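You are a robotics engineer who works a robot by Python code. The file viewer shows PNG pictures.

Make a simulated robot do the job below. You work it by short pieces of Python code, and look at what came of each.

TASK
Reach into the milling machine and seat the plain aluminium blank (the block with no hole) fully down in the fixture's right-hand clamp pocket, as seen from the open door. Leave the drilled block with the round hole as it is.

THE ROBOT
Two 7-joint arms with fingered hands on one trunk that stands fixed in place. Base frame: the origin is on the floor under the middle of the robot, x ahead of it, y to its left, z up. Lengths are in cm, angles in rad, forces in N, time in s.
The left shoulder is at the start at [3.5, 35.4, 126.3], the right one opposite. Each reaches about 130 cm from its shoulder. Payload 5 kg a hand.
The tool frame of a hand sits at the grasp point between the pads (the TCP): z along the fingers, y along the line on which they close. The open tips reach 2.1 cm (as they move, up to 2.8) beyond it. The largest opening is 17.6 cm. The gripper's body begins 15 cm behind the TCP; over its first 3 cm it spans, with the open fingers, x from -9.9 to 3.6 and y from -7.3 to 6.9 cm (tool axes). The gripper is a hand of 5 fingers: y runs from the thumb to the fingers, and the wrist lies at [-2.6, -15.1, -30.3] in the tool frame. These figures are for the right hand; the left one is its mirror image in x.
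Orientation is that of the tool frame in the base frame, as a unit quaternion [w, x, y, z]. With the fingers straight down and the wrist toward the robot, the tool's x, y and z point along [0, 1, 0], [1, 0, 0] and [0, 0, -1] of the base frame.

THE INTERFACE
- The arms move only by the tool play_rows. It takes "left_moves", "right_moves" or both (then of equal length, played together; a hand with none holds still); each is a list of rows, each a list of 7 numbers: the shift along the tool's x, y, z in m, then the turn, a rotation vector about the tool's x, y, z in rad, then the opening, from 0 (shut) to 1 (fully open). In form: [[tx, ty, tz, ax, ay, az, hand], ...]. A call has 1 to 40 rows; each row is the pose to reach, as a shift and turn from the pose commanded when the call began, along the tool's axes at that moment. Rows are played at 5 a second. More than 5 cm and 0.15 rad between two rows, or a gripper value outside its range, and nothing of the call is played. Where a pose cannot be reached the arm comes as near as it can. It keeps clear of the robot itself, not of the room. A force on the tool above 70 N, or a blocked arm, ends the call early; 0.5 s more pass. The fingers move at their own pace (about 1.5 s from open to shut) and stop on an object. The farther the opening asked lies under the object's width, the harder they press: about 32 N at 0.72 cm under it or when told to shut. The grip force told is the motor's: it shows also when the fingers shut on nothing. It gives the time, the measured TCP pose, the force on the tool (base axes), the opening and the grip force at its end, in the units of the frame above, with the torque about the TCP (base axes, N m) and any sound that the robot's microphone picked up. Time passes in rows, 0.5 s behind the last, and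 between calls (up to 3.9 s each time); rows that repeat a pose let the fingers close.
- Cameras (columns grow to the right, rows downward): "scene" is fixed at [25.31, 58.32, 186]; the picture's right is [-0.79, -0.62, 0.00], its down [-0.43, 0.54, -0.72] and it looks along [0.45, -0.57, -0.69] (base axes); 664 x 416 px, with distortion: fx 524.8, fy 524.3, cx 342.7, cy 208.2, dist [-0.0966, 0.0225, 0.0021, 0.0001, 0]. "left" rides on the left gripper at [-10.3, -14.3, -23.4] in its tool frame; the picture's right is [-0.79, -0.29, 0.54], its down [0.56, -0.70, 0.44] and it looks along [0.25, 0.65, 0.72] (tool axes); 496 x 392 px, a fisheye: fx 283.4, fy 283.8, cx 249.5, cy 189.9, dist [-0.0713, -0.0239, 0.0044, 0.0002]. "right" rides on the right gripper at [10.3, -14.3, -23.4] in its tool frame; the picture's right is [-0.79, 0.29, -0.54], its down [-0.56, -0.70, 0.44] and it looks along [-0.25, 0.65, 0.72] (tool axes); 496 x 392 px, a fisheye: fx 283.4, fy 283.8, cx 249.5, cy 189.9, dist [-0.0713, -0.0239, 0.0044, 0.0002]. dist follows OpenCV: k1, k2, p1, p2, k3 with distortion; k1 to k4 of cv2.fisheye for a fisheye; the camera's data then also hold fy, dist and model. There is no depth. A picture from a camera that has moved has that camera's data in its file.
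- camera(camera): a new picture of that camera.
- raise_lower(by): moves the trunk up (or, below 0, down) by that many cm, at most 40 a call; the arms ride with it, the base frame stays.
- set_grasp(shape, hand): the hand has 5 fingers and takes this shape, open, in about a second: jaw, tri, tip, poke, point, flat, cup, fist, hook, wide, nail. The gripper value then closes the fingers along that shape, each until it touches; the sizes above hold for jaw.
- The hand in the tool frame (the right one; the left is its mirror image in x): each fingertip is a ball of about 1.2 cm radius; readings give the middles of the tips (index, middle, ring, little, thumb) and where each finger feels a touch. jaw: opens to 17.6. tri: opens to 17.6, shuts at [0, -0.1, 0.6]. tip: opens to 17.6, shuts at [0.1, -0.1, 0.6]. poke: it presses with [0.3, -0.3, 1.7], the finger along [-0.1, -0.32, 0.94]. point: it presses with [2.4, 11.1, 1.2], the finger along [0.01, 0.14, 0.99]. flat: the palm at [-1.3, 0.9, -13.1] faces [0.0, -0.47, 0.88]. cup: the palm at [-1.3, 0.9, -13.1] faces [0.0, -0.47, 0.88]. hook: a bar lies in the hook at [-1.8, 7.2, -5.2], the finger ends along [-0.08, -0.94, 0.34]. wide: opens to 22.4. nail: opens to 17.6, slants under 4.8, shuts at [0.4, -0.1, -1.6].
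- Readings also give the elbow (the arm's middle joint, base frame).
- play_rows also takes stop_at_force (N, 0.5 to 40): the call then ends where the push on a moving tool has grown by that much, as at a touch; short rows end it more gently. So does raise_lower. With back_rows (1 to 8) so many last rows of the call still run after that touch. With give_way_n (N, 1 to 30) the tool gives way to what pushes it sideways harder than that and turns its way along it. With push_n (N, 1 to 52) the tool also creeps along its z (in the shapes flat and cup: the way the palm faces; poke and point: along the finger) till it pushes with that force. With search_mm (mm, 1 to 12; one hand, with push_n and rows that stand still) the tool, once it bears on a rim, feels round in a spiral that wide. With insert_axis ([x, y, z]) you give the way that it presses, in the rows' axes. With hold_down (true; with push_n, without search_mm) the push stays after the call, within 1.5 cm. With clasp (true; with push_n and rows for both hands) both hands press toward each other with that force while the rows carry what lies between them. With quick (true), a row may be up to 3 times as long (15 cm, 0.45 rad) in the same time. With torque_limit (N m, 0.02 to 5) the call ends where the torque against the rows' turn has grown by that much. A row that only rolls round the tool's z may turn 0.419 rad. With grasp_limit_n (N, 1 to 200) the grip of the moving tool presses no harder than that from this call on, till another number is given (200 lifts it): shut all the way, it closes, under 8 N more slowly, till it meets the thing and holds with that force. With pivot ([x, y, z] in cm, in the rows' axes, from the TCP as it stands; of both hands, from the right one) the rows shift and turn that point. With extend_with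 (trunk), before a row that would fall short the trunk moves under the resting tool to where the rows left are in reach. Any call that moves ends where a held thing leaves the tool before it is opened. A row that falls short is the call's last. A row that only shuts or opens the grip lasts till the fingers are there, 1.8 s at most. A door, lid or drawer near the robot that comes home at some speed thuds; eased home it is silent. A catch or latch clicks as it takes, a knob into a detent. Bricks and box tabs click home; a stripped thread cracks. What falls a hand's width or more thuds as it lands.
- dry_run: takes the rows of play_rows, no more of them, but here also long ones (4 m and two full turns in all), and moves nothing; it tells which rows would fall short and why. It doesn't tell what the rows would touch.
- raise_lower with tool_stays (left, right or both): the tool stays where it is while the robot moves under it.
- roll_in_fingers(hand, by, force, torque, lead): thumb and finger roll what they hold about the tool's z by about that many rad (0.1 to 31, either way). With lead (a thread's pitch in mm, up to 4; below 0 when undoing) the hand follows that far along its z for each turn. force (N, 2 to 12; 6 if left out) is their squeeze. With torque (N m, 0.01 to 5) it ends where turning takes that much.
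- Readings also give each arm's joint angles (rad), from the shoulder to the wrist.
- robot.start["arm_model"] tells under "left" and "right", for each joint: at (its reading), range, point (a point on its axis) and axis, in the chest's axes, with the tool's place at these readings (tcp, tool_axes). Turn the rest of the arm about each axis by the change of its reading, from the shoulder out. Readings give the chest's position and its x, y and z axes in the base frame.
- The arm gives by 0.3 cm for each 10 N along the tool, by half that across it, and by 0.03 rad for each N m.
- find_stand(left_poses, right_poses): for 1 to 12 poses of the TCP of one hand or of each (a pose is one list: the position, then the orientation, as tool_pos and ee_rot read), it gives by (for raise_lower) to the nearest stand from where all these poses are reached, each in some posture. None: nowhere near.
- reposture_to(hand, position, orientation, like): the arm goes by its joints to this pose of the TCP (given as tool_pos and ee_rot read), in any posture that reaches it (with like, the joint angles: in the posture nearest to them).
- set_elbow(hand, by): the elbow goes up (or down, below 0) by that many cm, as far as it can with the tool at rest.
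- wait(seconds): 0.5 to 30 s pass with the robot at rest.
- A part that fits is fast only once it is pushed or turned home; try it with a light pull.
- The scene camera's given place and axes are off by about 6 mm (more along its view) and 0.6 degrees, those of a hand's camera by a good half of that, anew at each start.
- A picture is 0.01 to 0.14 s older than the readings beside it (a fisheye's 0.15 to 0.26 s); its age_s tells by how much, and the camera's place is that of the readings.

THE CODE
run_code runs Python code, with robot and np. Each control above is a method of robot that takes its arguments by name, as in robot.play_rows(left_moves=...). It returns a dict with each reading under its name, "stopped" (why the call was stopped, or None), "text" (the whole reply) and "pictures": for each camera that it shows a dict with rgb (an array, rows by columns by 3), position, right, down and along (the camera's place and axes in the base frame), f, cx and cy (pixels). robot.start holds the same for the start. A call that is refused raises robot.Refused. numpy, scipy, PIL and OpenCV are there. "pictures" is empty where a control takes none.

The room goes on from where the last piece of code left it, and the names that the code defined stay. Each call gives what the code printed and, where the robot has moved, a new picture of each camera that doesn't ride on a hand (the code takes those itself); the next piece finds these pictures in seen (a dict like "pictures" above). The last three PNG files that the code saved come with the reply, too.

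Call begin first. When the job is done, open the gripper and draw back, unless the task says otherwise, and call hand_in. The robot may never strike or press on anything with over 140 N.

Request:
begin()

```text
The code runs in /workdir/runs/start0.
time_s: 0.0
left_tool_pos: [53.01, 39.82, 130.47]
left_ee_rot: [-0.001, 0.707, 0.707, 0.001]
left_force: [-0.3, -0.9, -0.4]
left_ft_torque: [-0.02, 0.01, 0.01]
left_finger_gap: 17.59
left_grasp_force: 0.0
left_shape: jaw
left_fingertips: [[-1.04, 10.02, 0.65], [1.91, 10.0, 0.73], [4.85, 10.17, 0.02], [7.52, 9.83, -3.19], [-0.05, -10.13, 0.4]]
left_joint angles: [0.068, 2.105, 0.681, 2.253, 1.878, -1.281, 0.972]
left_elbow: [6.23, 77.02, 153.63]
right_tool_pos: [39.58, -26.17, 125.75]
right_ee_rot: [0.001, 0.708, 0.707, 0.0]
right_force: [0.8, -0.5, -0.1]
right_ft_torque: [0.01, 0.02, 0.0]
right_finger_gap: 17.56
right_grasp_force: 0.0
right_shape: jaw
right_fingertips: [[1.05, 10.01, 0.63], [-1.94, 9.94, 0.63], [-4.85, 10.11, 0.07], [-7.53, 9.81, -3.21], [0.08, -10.05, 0.37]]
right_joint angles: [1.988, 0.819, -0.862, 2.531, -1.279, 2.016, -1.436]
right_elbow: [36.75, -70.08, 141.15]
trunk travel left (down, up): [-42.2, 37.9]
chest position: [3.34, 0.01, 126.33]
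chest axes: [[0.9973, -0.0001, -0.0734], [0.0001, 1.0, -0.0001], [0.0734, 0.0001, 0.9973]]
at 0 s; pictures: scene
```

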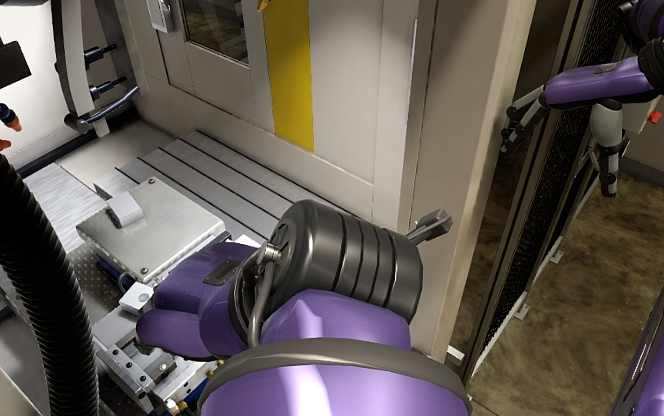

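```python
from PIL import Image
import cv2
def save(p,name,scale=2):
    im=Image.fromarray(p['rgb']); im=im.resize((int(im.width*scale),int(im.height*scale)),Image.LANCZOS); im.save(name)
print(robot.start.keys())
print(robot.start['arm_model'])
for c in ['scene','left','right']:
    r=robot.camera(camera=c)
    p=r['pictures'][c]
    print({k:v for k,v in p.items() if k!='rgb'})
    save(p,c+'.png')
print(r['text'])
```

```text
dict_keys(['stopped', 'text', 'time_s', 'left_tool_pos', 'left_ee_rot', 'left_force', 'left_ft_torque', 'left_finger_gap', 'left_grasp_force', 'left_shape', 'left_fingertips', 'left_joint angles', 'left_elbow', 'right_tool_pos', 'right_ee_rot', 'right_force', 'right_ft_torque', 'right_finger_gap', 'right_grasp_force', 'right_shape', 'right_fingertips', 'right_joint angles', 'right_elbow', 'trunk travel left (down, up)', 'chest position', 'chest axes', 'pictures', 'arm_model'])
{'left': {'at': [0.06859, 2.10522, 0.68085, 2.25305, 1.87728, -1.28142, 0.97197], 'range': [[-1.15192, 2.96706], [-0.40143, 2.56563], [-2.56563, 2.56563], [0.03491, 2.51327], [-2.86234, 2.86234], [-2.00713, 2.00713], [-3.00197, 3.00197]], 'point': [[0.21, 26.83, -0.04], [0.21, 35.4, -0.04], [-0.42, 48.29, 7.56], [0.79, 77.18, 27.52], [11.1, 67.22, 32.56], [29.68, 42.43, 37.23], [33.36, 42.43, 33.14]], 'axis': [[0.0, -1.0, -0.0001], [0.9966, 0.0, 0.0828], [0.0422, -0.8605, -0.5076], [0.6826, 0.3958, -0.6143], [-0.5929, 0.7914, -0.1488], [-0.6133, -0.5635, -0.5535], [-0.6694, -0.0012, 0.7429]], 'slides': [False, False, False, False, False, False, False], 'tcp': [47.34, 39.84, 8.39], 'tool_axes': [[-0.0006, 1.0, 0.001], [0.9962, 0.0005, 0.0875], [0.0875, 0.0011, -0.9962]]}, 'right': {'at': [1.98863, 0.81821, -0.86149, 2.53125, -1.27985, 2.01638, -1.43641], 'range': [[-1.15192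, 2.96706], [-0.40143, 2.56563], [-2.56563, 2.56563], [0.03491, 2.51327], [-2.86234, 2.86234], [-2.00713, 2.00713], [-3.00197, 3.00197]], 'point': [[0.21, -26.85, -0.04], [0.21, -35.42, -0.04], [9.51, -46.35, 4.24], [32.04, -69.95, 17.26], [28.49, -56.73, 23.85], [16.69, -28.67, 31.29], [20.37, -28.69, 27.2]], 'axis': [[0.0, -1.0, -0.0001], [0.4187, 0.0001, -0.9081], [0.6208, -0.7299, 0.2861], [-0.7494, -0.4452, 0.4901], [-0.3766, 0.8954, 0.2375], [-0.7367, -0.1341, -0.6628], [0.6691, -0.0028, -0.7431]], 'slides': [False, False, False, False, False, False, False], 'tcp': [34.35, -26.14, 2.45], 'tool_axes': [[0.0018, 1.0, -0.0022], [0.9962, -0.0016, 0.0872], [0.0872, -0.0023, -0.9962]]}}
{'position': array([ 25.31,  58.32, 186.  ]), 'right': array([-0.7863, -0.6179,  0.    ]), 'down': array([-0.428 ,  0.5447, -0.7212]), 'along': array([ 0.4456, -0.5671, -0.6927]), 'f': 524.8, 'cx': 342.7, 'cy': 208.2, 'fy': 524.3, 'dist': array([-0.0966,  0.0225,  0.0021,  0.0001,  0.    ]), 'model': 'radial', 'age_s': 0.016}
{'position': array([ 38.73,  29.58, 154.07]), 'right': array([-0.2879, -0.7898, -0.5417]), 'down': array([-0.7024,  0.5586, -0.4412]), 'along': array([ 0.651 ,  0.2534, -0.7155]), 'f': 283.4, 'cx': 249.5, 'cy': 189.9, 'fy': 283.8, 'dist': array([-0.0713, -0.0239,  0.0044,  0.0002]), 'model': 'fisheye', 'age_s': 0.211}
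{'position': array([ 25.27, -15.64, 149.19]), 'right': array([ 0.2862, -0.7903,  0.5418]), 'down': array([-0.7034, -0.5572, -0.4412]), 'along': array([ 0.6506, -0.2548, -0.7154]), 'f': 283.4, 'cx': 249.5, 'cy': 189.9, 'fy': 283.8, 'dist': array([-0.0713, -0.0239,  0.0044,  0.0002]), 'model': 'fisheye', 'age_s': 0.217}
taken
at 0 s; pictures: scene.png, left.png, right.png
```

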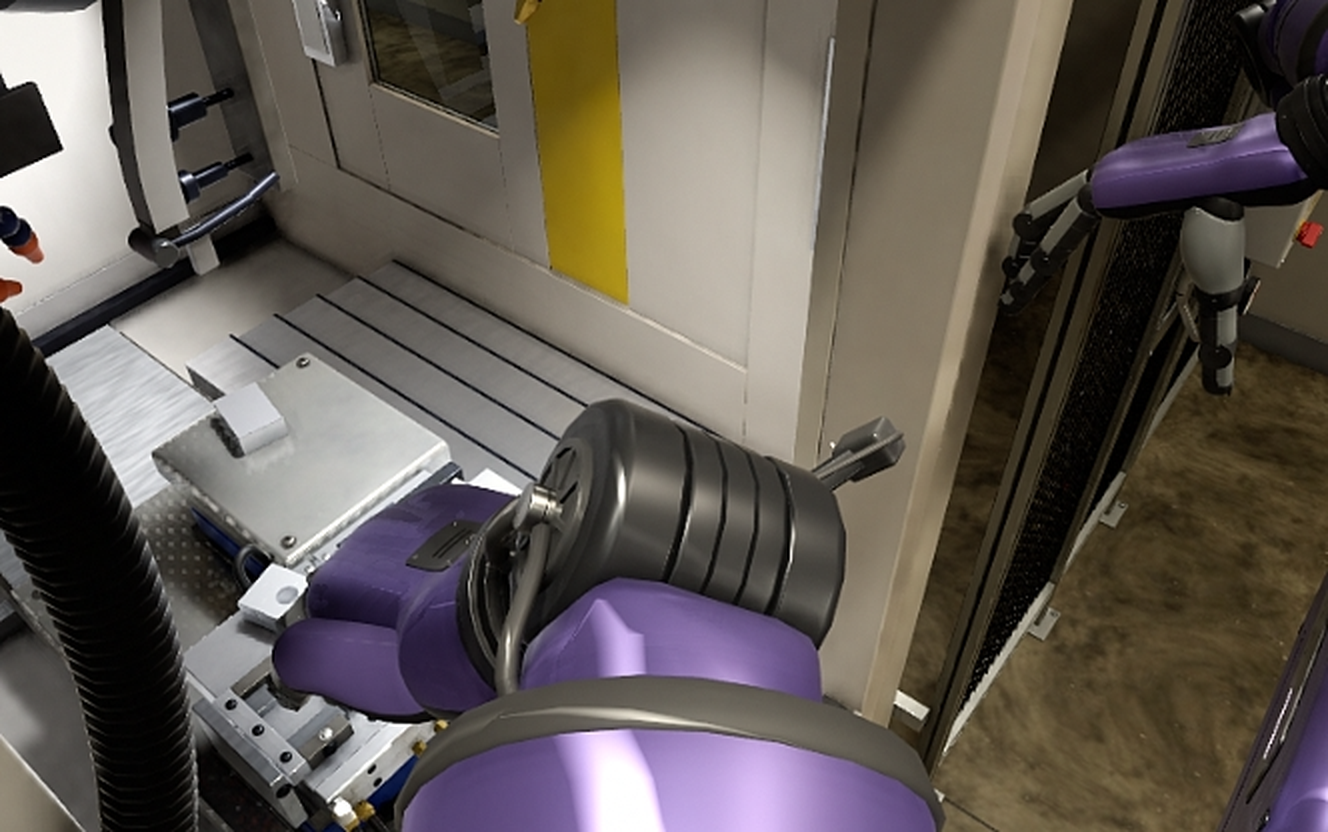

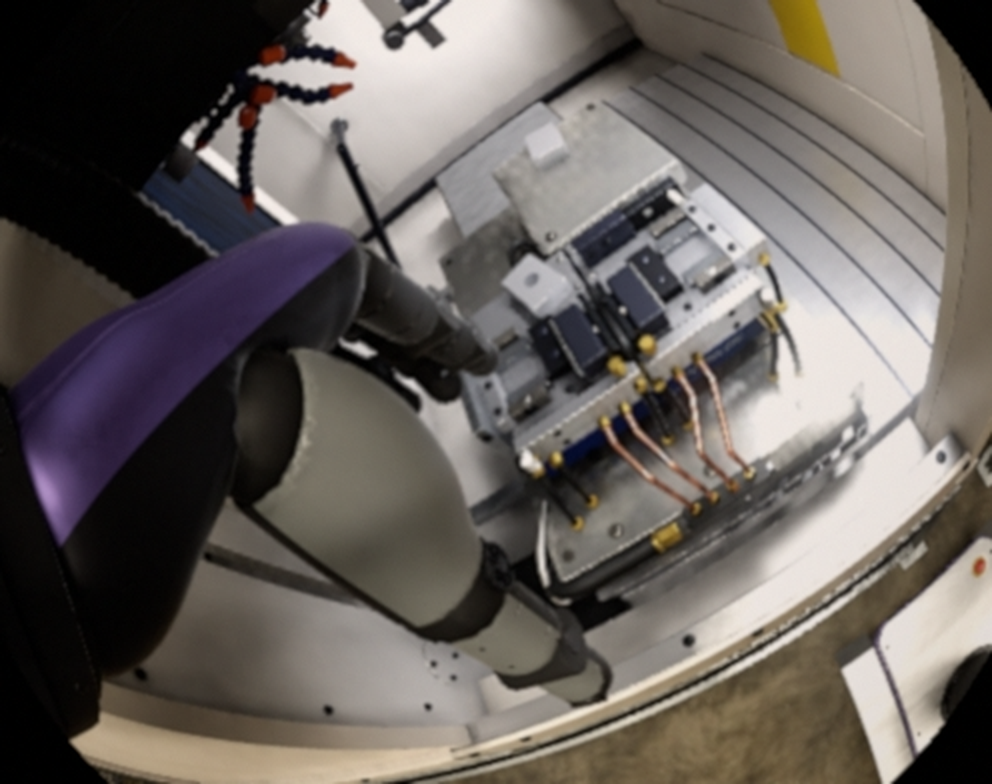

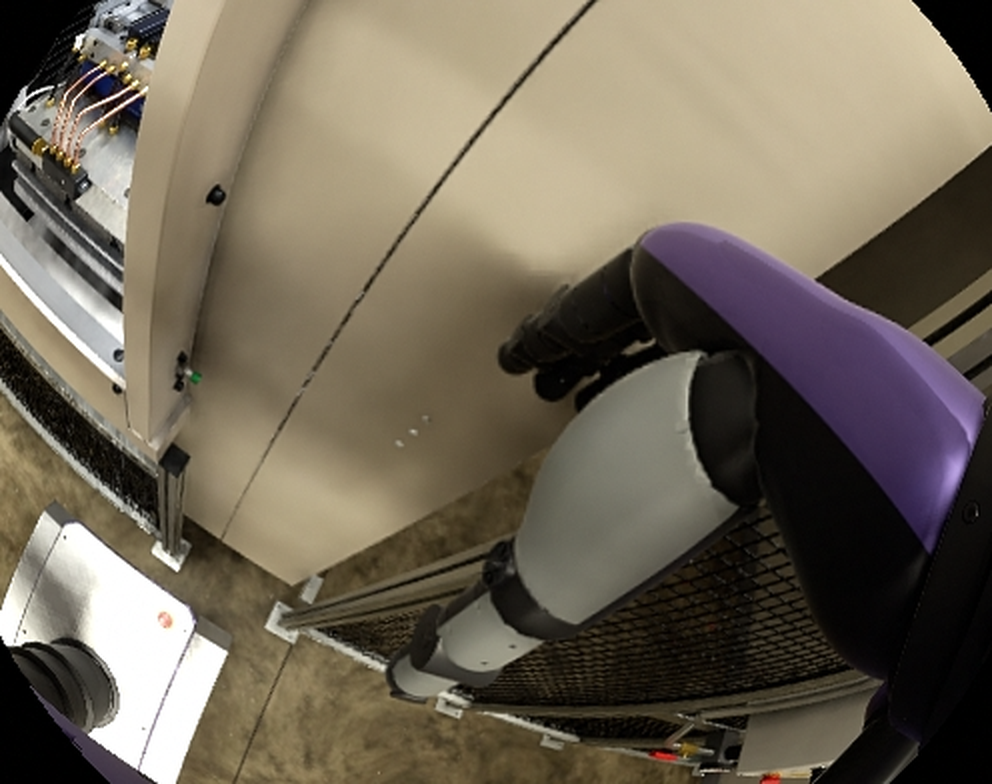

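```python
from scipy.spatial.transform import Rotation as Rot
def K(p): return np.array([[p['f'],0,p['cx']],[0,p['fy'],p['cy']],[0,0,1.]])
def Rc(p): return np.array([p['right'],p['down'],p['along']]).T
def ray(p,uv):
    pt=np.array(uv,float).reshape(1,1,2)
    if p['model']=='fisheye':
        x=(pt[0,0,0]-p['cx'])/p['f']; y=(pt[0,0,1]-p['cy'])/p['fy']
        td=np.hypot(x,y); th=td; k=p['dist']
        for i in range(30):
            f=th*(1+k[0]*th**2+k[1]*th**4+k[2]*th**6+k[3]*th**8)-td
            df=1+3*k[0]*th**2+5*k[1]*th**4+7*k[2]*th**6+9*k[3]*th**8
            th-=f/df
        d=np.array([x/td*np.sin(th),y/td*np.sin(th),np.cos(th)])
    else:
        n=cv2.undistortPoints(pt,K(p),np.array(p['dist']))[0,0]
        d=np.array([n[0],n[1],1.])
    d=Rc(p)@d
    return np.array(p['position'],float),d/np.linalg.norm(d)
def proj(p,X):
    X=np.atleast_2d(np.array(X,float))
    c=(X-p['position'])@Rc(p)
    if p['model']=='fisheye':
        r=np.hypot(c[:,0],c[:,1])+1e-12; th=np.arctan2(r,c[:,2]); k=p['dist']
        td=th*(1+k[0]*th**2+k[1]*th**4+k[2]*th**6+k[3]*th**8)
        return np.stack([p['f']*td*c[:,0]/r+p['cx'],p['fy']*td*c[:,1]/r+p['cy']],1)
    return cv2.projectPoints(c.reshape(-1,1,3),np.zeros(3),np.zeros(3),K(p),np.array(p['dist']))[0].reshape(-1,2)
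def tri(*obs):
    A=np.zeros((3,3));b=np.zeros(3);rs=[]
    for p,uv in obs:
        o,d=ray(p,uv);M=np.eye(3)-np.outer(d,d);A+=M;b+=M@o;rs.append((o,M))
    X=np.linalg.solve(A,b)
    return X.round(2),[round(float(np.linalg.norm(M@(X-o))),2) for o,M in rs]
def onz(p,uv,z):
    o,d=ray(p,uv);return (o+d*(z-o[2])/d[2]).round(2)
def cam(c):
    return robot.camera(camera=c)['pictures'][c]
def crop(p,box,name,scale=6,grid=10):
    from PIL import ImageDraw
    x0,y0,x1,y1=box
    im=Image.fromarray(p['rgb']).crop(box).resize(((x1-x0)*scale,(y1-y0)*scale),Image.BICUBIC)
    d=ImageDraw.Draw(im)
    if grid:
        for x in range((x0//grid+1)*grid,x1,grid):
            X=(x-x0+.5)*scale; d.line([(X,0),(X,8)],fill=(255,0,0)); d.text((X+2,8),str(x),fill=(255,0,0))
        for y in range((y0//grid+1)*grid,y1,grid):
            Y=(y-y0+.5)*scale; d.line([(0,Y),(8,Y)],fill=(255,0,0)); d.text((10,Y-5),str(y),fill=(255,0,0))
    im.save(name)
S0=cam('scene');L0=cam('left');R0=cam('right')
crop(S0,(60,160,260,416),'a.png',5)
crop(L0,(210,30,410,270),'b.png',5)
print('blank',tri((S0,(123,204)),(L0,(272.5,70))))
print('drilled',tri((S0,(143,297)),(L0,(265.5,139.5))))
print('screw far',tri((S0,(151.5,181)),(L0,(295.5,53))))
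print('screw near',tri((S0,(144.5,270.5)),(L0,(275.5,118.5))))
```

```text
blank (array([111.71,  24.19, 110.61]), [0.26, 0.26])
drilled (array([ 87.75,  36.61, 110.87]), [0.2, 0.2])
screw far (array([114.81,  14.75, 109.1 ]), [0.35, 0.35])
screw near (array([ 94.31,  32.01, 108.9 ]), [0.17, 0.17])
at 0 s; pictures: a.png, b.png
```

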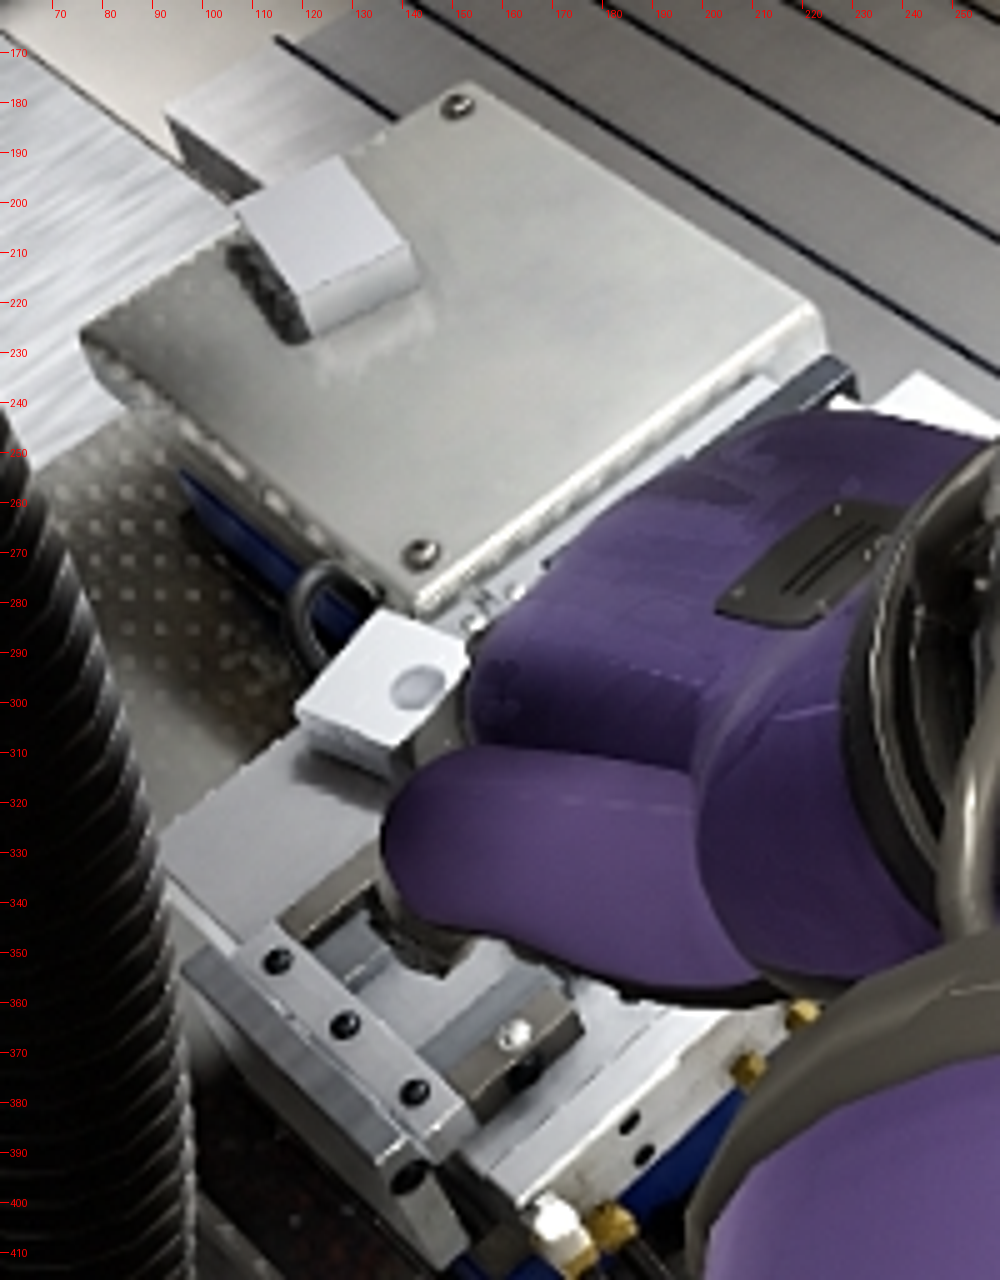

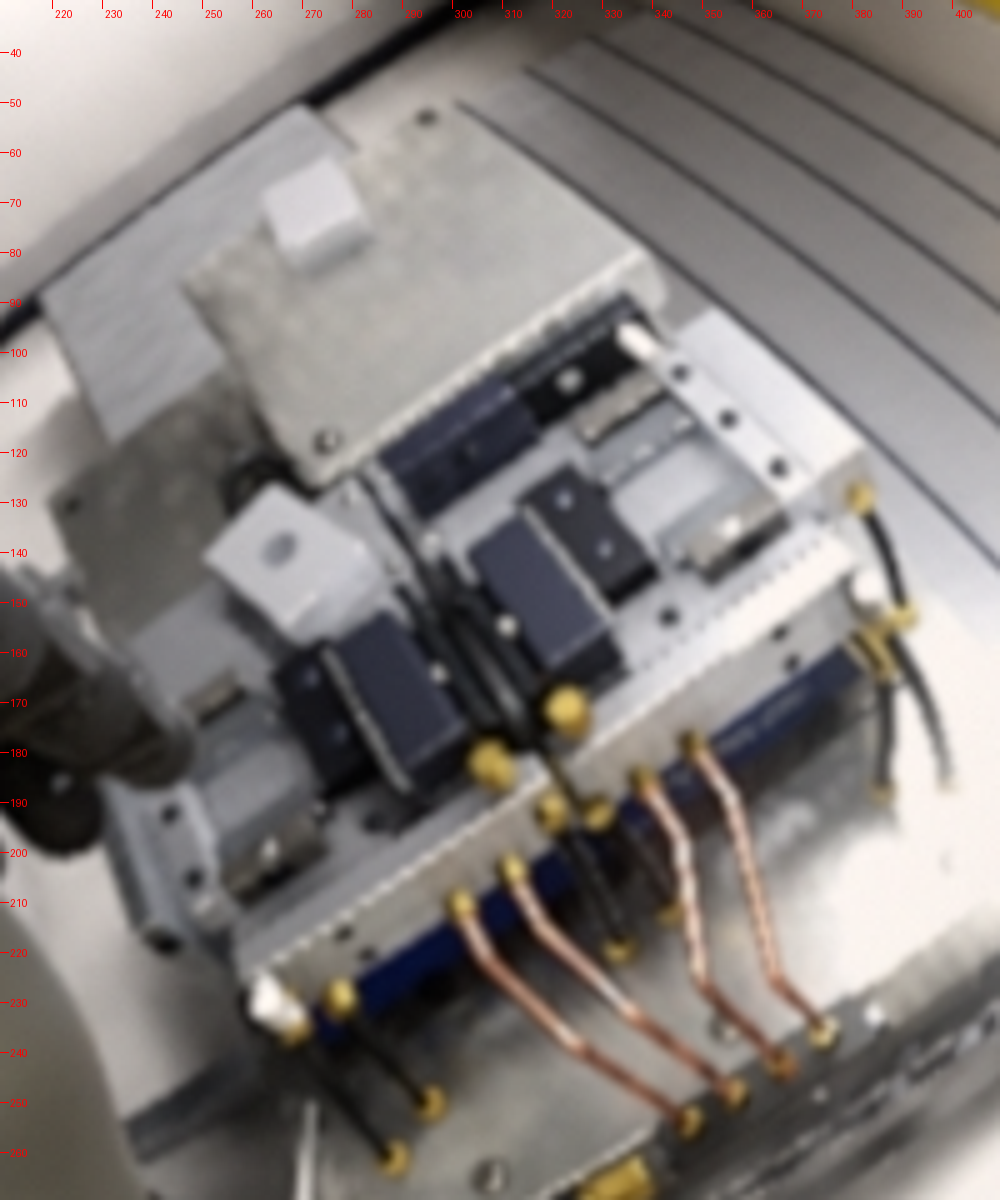

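```python
print('pocket R',onz(L0,(342,128),106), 'pocket L',onz(L0,(257,186),106))
print('nozzle1',tri((S0,(19,129)),(L0,(176,32))))
print('nozzle2',tri((S0,(9,144)),(L0,(175,44))))
print('yellow bottom',tri((S0,(313,151)),(L0,(419,38))))
crop(L0,(0,0,496,392),'a.png',3,20)
crop(R0,(0,0,250,392),'b.png',3,20)
g=(np.clip(L0['rgb']/255.,0,1)**0.4*255).astype(np.uint8)
Image.fromarray(g).resize((992,784)).save('c.png')
```

```text
pocket R [ 81.56  20.44 106.  ] pocket L [ 82.1   44.51 106.  ]
nozzle1 (array([108.18,  37.15, 139.23]), [0.43, 0.43])
nozzle2 (array([109.49,  39.45, 136.68]), [0.15, 0.15])
yellow bottom (array([106.18, -31.19,  93.73]), [0.43, 0.43])
at 0 s; pictures: a.png, b.png, c.png
```

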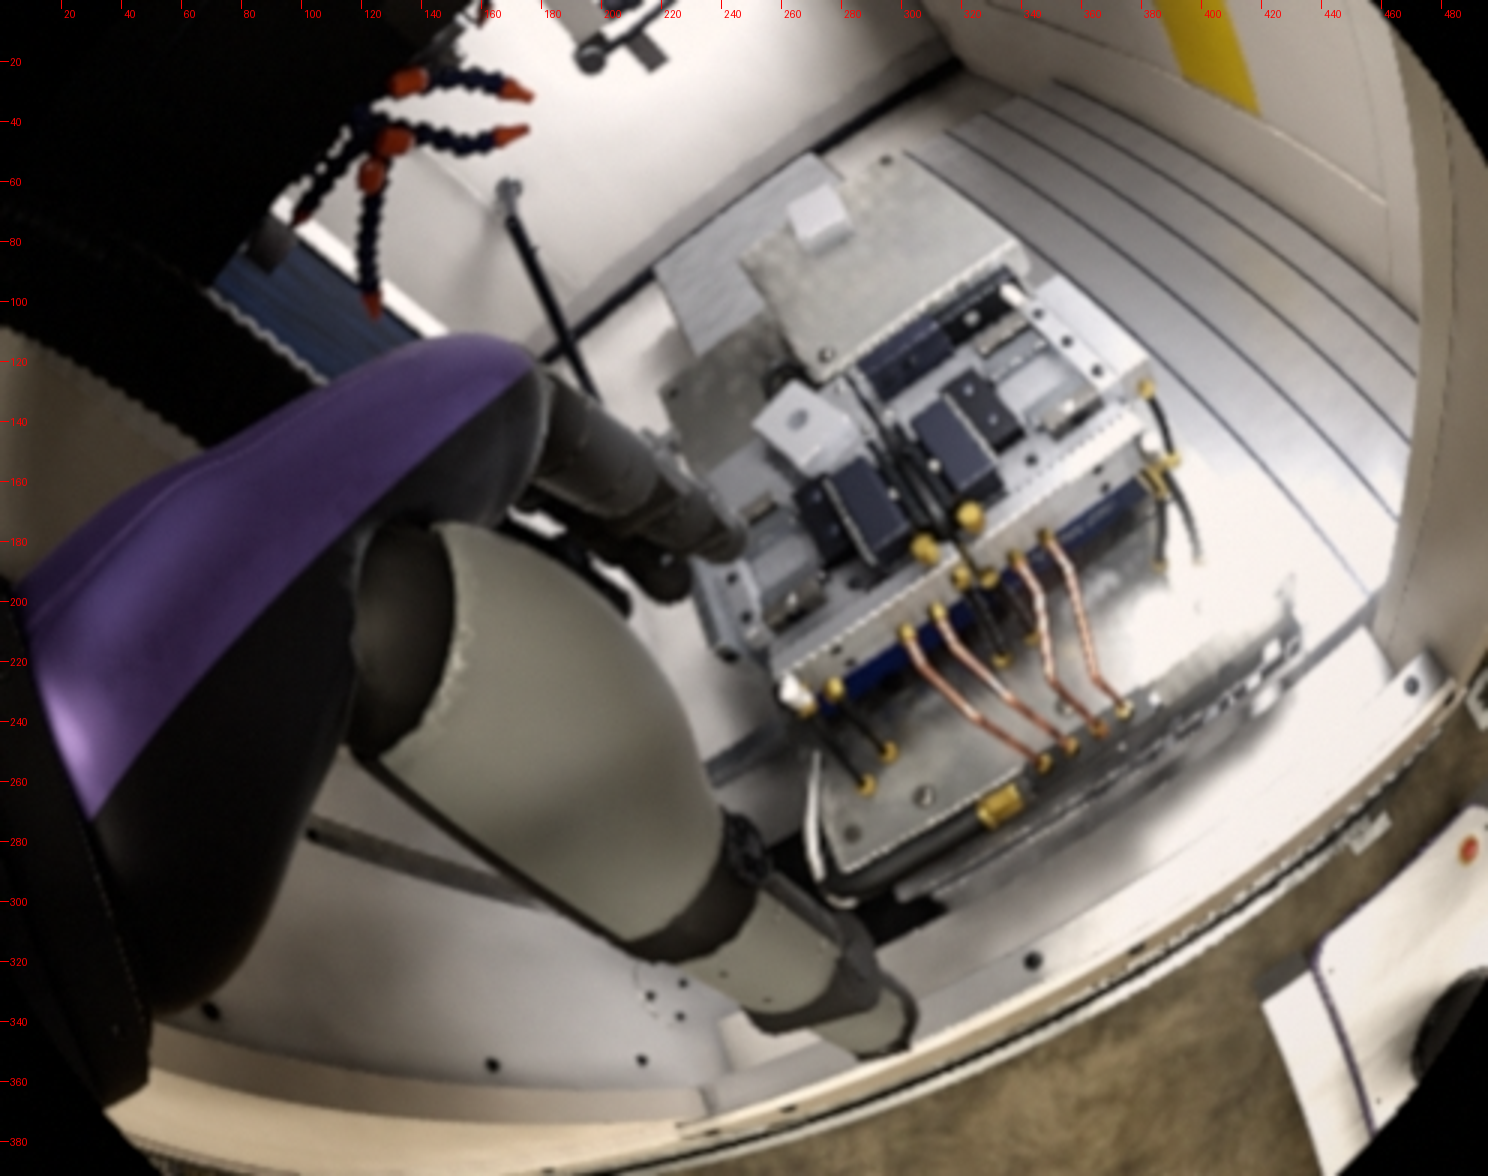

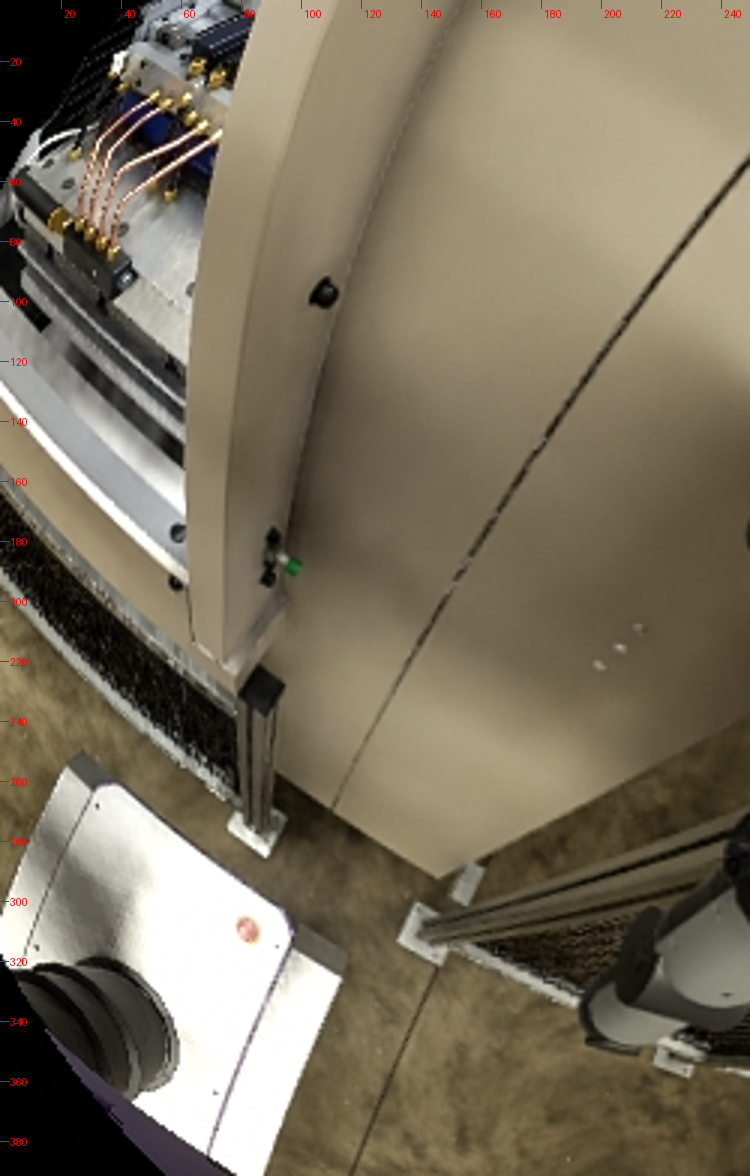

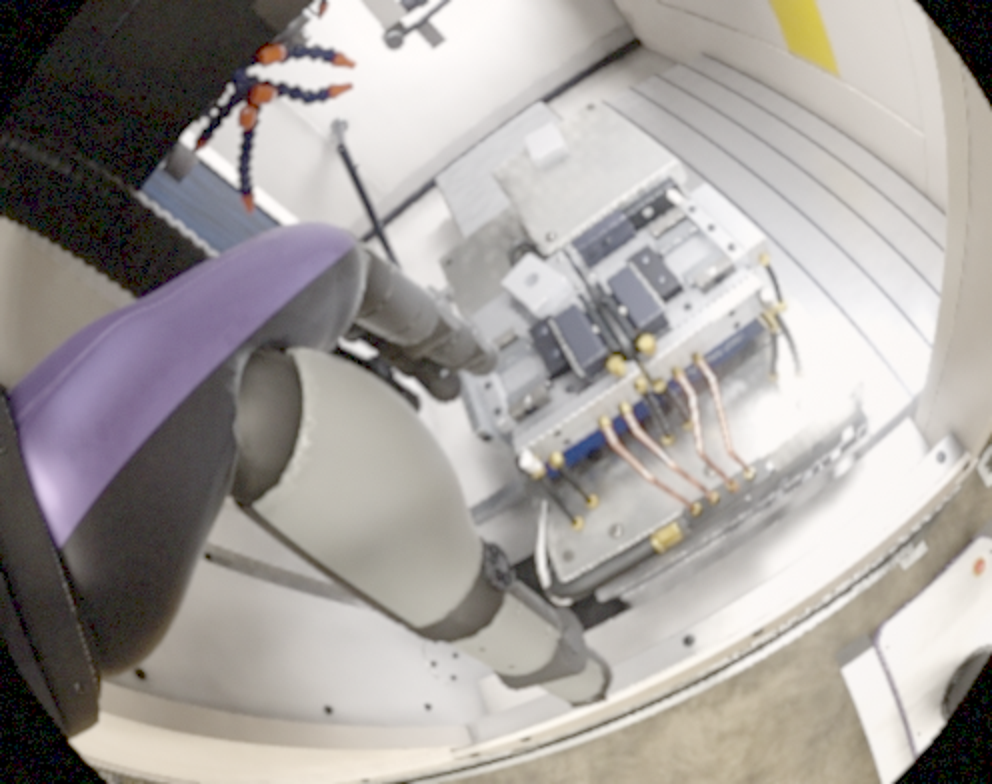

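```python
def az(p,uv):
    o,d=ray(p,uv); return o[:2],d[:2]/np.linalg.norm(d[:2])
def vint(*obs):
    A=np.zeros((2,2));b=np.zeros(2)
    for p,uv in obs:
        o,d=az(p,uv);M=np.eye(2)-np.outer(d,d);A+=M;b+=M@o
    return np.linalg.solve(A,b).round(1)
for uv in [(418,20),(403,230),(436,20),(412,220),(520,0),(445,355),(535,0)]: print('S',uv,az(S0,uv)[1].round(3))
for uv in [(468,60),(462,195),(472,120),(490,150),(480,215)]: print('L',uv,az(L0,uv)[1].round(3))
for uv in [(63,190),(65,90),(80,20),(75,215),(82,90),(110,0),(95,195),(150,0)]: print('R',uv,az(R0,uv)[1].round(3))
print(vint((S0,(410,120)),(L0,(472,120))))
print(vint((S0,(410,120)),(R0,(65,90))))
print(vint((S0,(480,180)),(R0,(82,90))))
print('sill screw',tri((L0,(470,228)),(R0,(59,177))))
print('hose',vint((S0,(50,300)),(L0,(60,110))))
for uv in [(0,160),(50,240),(90,330),(100,416),(0,240),(45,400)]: print('hoseS',uv,ray(S0,uv)[1].round(3))
for uv in [(0,110),(70,150),(0,70),(70,97),(108,127)]: print('hoseL',uv,ray(L0,uv)[1].round(3))
for uv in [(0,340),(40,410)]: print('jambS',uv,ray(S0,uv)[1].round(3), az(S0,uv)[1].round(3))
for uv in [(60,345),(150,362),(230,362),(50,358),(150,376),(235,373)]: print('jambL',uv,az(L0,uv)[1].round(3))
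```

```text
S (418, 20) [ 0.495 -0.869]
S (403, 230) [ 0.481 -0.877]
S (436, 20) [ 0.464 -0.886]
S (412, 220) [ 0.462 -0.887]
S (520, 0) [ 0.327 -0.945]
S (445, 355) [ 0.303 -0.953]
S (535, 0) [ 0.302 -0.953]
L (468, 60) [ 0.566 -0.824]
L (462, 195) [ 0.54  -0.842]
L (472, 120) [ 0.551 -0.834]
L (490, 150) [ 0.418 -0.908]
L (480, 215) [ 0.33  -0.944]
R (63, 190) [0.731 0.683]
R (65, 90) [0.725 0.688]
R (80, 20) [0.726 0.688]
R (75, 215) [0.8 0.6]
R (82, 90) [0.787 0.617]
R (110, 0) [0.791 0.612]
R (95, 195) [0.895 0.446]
R (150, 0) [0.878 0.479]
[57.8  0.7]
[52.5 10.2]
[45.4  0.1]
sill screw (array([47.79,  6.7 , 91.5 ]), [0.06, 0.06])
hose [73.4 51.7]
hoseS (0, 160) [ 0.843 -0.164 -0.513]
hoseS (50, 240) [ 0.754 -0.154 -0.638]
hoseS (90, 330) [ 0.642 -0.116 -0.758]
hoseS (100, 416) [ 0.547 -0.041 -0.836]
hoseS (0, 240) [ 0.788 -0.093 -0.609]
hoseS (45, 400) [ 0.612  0.004 -0.791]
hoseL (0, 110) [0.756 0.629 0.181]
hoseL (70, 150) [ 0.779  0.604 -0.17 ]
hoseL (0, 70) [0.797 0.534 0.282]
hoseL (70, 97) [ 0.871  0.489 -0.06 ]
hoseL (108, 127) [ 0.843  0.478 -0.248]
jambS (0, 340) [ 0.703 -0.002 -0.711] [ 1.    -0.003]
jambS (40, 410) [ 0.606  0.019 -0.795] [0.999 0.032]
jambL (60, 345) [0.218 0.976]
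jambL (150, 362) [0.218 0.976]
jambL (230, 362) [0.223 0.975]
jambL (50, 358) [0.152 0.988]
jambL (150, 376) [0.149 0.989]
jambL (235, 373) [0.149 0.989]
at 0 s; pictures: none, as the robot has not moved
```

```python
AM=robot.start['arm_model']['left']
def state():
    return robot.wait(seconds=0.5)
def q2R(q): return Rot.from_quat([q[1],q[2],q[3],q[0]]).as_matrix()
def R2q(R):
    q=Rot.from_matrix(R).as_quat(); return [float(q[3]),float(q[0]),float(q[1]),float(q[2])]
def fk(q,chest):
    cp,ca=chest
    P=np.array(AM['point']);A=np.array(AM['axis']);A=A/np.linalg.norm(A,axis=1)[:,None]
    R=np.eye(3);t=np.zeros(3);pts=[]
    for i in range(7):
        pts.append(R@P[i]+t)
        Ri=Rot.from_rotvec(A[i]*(q[i]-AM['at'][i])).as_matrix()
        ti=P[i]-Ri@P[i]
        t=R@ti+t;R=R@Ri
    tcp=R@np.array(AM['tcp'])+t;TR=R@np.array(AM['tool_axes']).T
    C=np.array(ca).T
    return np.array(pts)@C.T+cp,C@tcp+cp,C@TR
def chest(r): return (np.array(r['chest position']),np.array(r['chest axes']))
last=robot.start
def show(r):
    print('t',r['time_s'],'stop',r['stopped'],'pos',r['left_tool_pos'],'rot',r['left_ee_rot'],'F',r['left_force'],'T',r['left_ft_torque'],'gap',r['left_finger_gap'],'grip',r['left_grasp_force'])
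    print('   elbow',r['left_elbow'],'q',r['left_joint angles'],'chest',r['chest position'],'right',r['right_tool_pos'])
    for l in r['text'].split('\n'):
        if not any(l.startswith(k) for k in ['time_s','left_tool','left_ee','left_force','left_ft','left_finger','left_grasp','left_shape','left_joint','left_elbow','right_','trunk travel','chest ']): print('   >',l)
grip=1.0
def rows_to(pos,R,g=None,step=3.0,astep=0.1,frm=None,hold=0):
    if frm is None: frm=(np.array(last['left_tool_pos']),q2R(last['left_ee_rot']))
    p0,R0_=frm
    d=R0_.T@(np.array(pos,float)-p0); w=Rot.from_matrix(R0_.T@R).as_rotvec()
    n=int(max(1,np.ceil(np.linalg.norm(d)/step),np.ceil(np.linalg.norm(w)/astep)))
    g=grip if g is None else g
    rows=[[*map(float,d*k/n/100),*map(float,w*k/n),float(g)] for k in range(1,n+1)]
    return rows+[rows[-1]]*hold
def move(pos,R=None,g=None,step=3.0,astep=0.1,hold=0,quiet=False,**kw):
    global last,grip
    if R is None: R=q2R(last['left_ee_rot'])
    rows=rows_to(pos,R,g,step,astep,hold=hold)
    if g is not None: grip=g
    last=robot.play_rows(left_moves=rows,**kw)
    if not quiet: show(last)
    return last
RD=np.array([[0,1,0],[1,0,0],[0,0,-1.]]).T
def ori(yaw=0,pitch=0,roll=0):
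    # yaw about base z, pitch>0: fingers swing forward; roll about base x
    return Rot.from_euler('z',yaw,degrees=True).as_matrix()@Rot.from_euler('y',-pitch,degrees=True).as_matrix()@Rot.from_euler('x',roll,degrees=True).as_matrix()@RD
print(fk(last['left_joint angles'],chest(last)))
for uv in [(106.5,200.5),(127,190.5),(141,208),(119,218.5)]: print(onz(S0,uv,111))
print(robot.dry_run(left_moves=rows_to([53,28,138],ori(0,25)))['text'])
```

```text
(array([[  3.54918   ,  26.839975  , 126.272011  ],
       [  3.5500365 ,  35.409975  , 126.27115404],
       [  3.48539015,  48.30247467, 133.8927913 ],
       [  6.17147218,  77.19848287, 153.69962623],
       [ 16.8240081 ,  67.23854575, 157.96806145],
       [ 35.69447799,  42.44713122, 161.26205317],
       [ 39.06096646,  42.44106042, 156.91037955]]), array([ 51.16559541,  39.81831208, 131.19449975]), array([[-1.14865937e-04,  9.99943539e-01,  1.33687254e-02],
       [ 1.00000068e+00,  1.12818610e-04,  1.03738057e-05],
       [-3.54957014e-05,  1.33681608e-02, -9.99944017e-01]]))
[114.79  26.21 111.  ]
[113.95  21.5  111.  ]
[106.84  22.94 111.  ]
[107.9   27.72 111.  ]
every row is in reach
left fingertips at the last pose, as now bent (base frame): [[62.1, 27.0, 141.8], [62.1, 30.0, 141.7], [61.9, 32.9, 142.4], [60.3, 35.6, 145.1], [43.8, 28.1, 133.4]]
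at 0 s; pictures: scene
```

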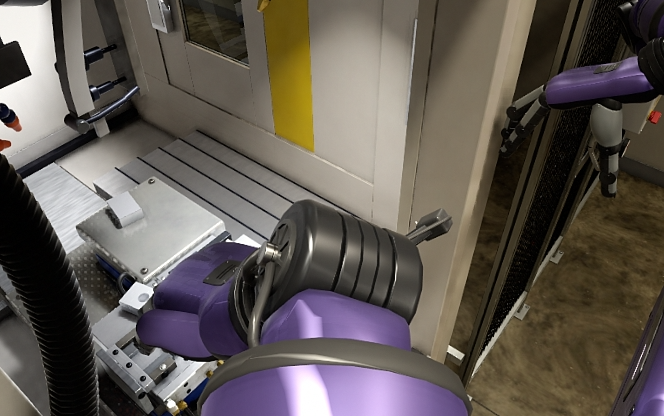

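```python
move([53,28,138],ori(0,25))
L1=cam('left');save(L1,'a.png',2)
g=(np.clip(L1['rgb']/255.,0,1)**0.5*255).astype(np.uint8)
Image.fromarray(g).resize((992,784)).save('c.png')
```

```text
t 1.6 stop None pos [52.99, 28.07, 137.84] rot [0.153, 0.689, 0.692, 0.152] F [0.3, 0.6, -1.1] T [-0.17, 0.09, -0.11] gap 17.6 grip 0.1
   elbow [2.03, 71.29, 161.53] q [0.169, 2.295, 0.82, 2.457, 1.599, -1.107, 1.463] chest [3.3, 0.04, 126.47] right [39.47, -26.1, 125.57]
   > left joints allow a turn about the tool's z of: [3.491, -1.222]
at 2 s; pictures: scene, a.png, c.png
```

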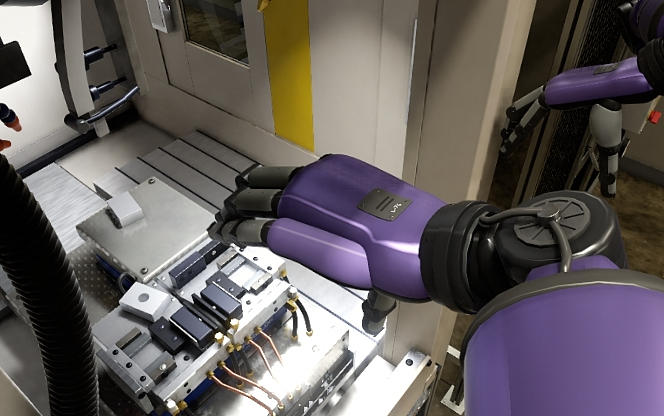

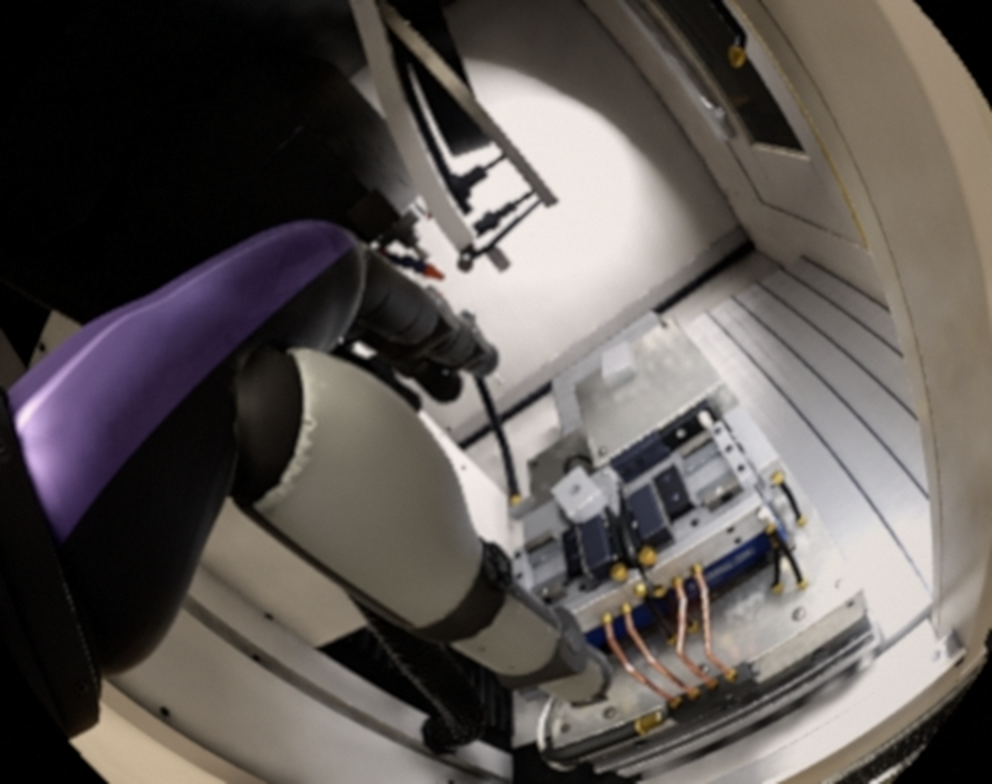

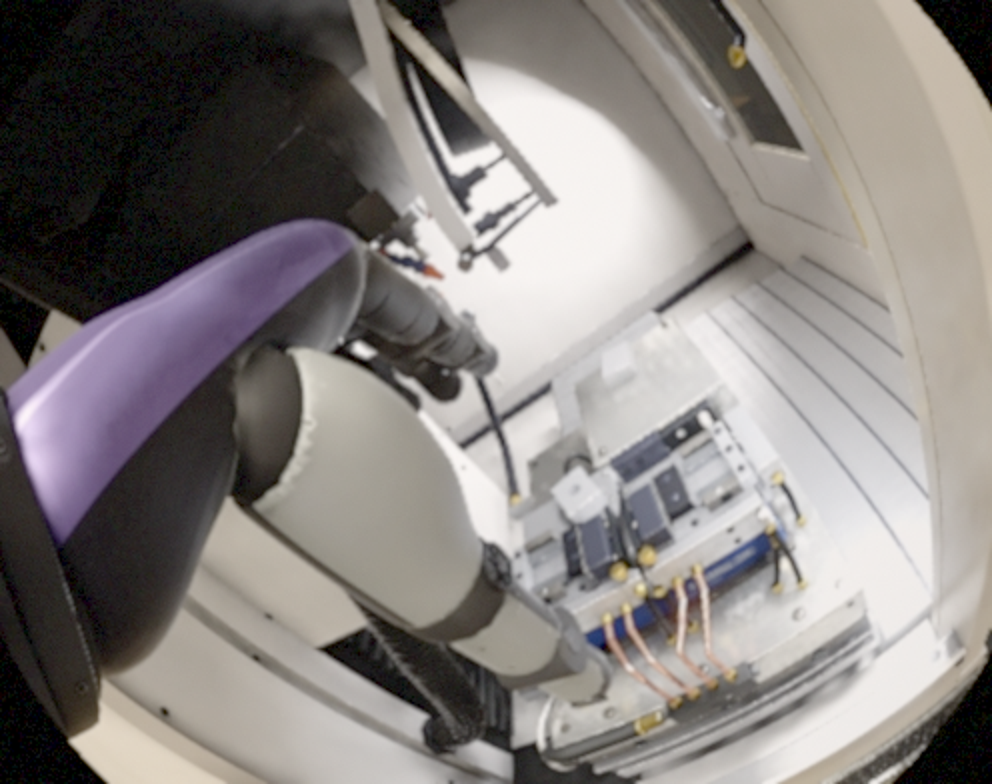

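```python
S1=cam('scene')
crop(S1,(160,230,310,350),'a.png',8)
crop(L1,(290,190,410,290),'b.png',9)
def gam(p,g=0.45):
    q=dict(p);q['rgb']=(np.clip(p['rgb']/255.,0,1)**g*255).astype(np.uint8);return q
crop(gam(L1),(60,0,300,160),'c.png',5)
```

```text
at 2 s; pictures: a.png, b.png, c.png
```

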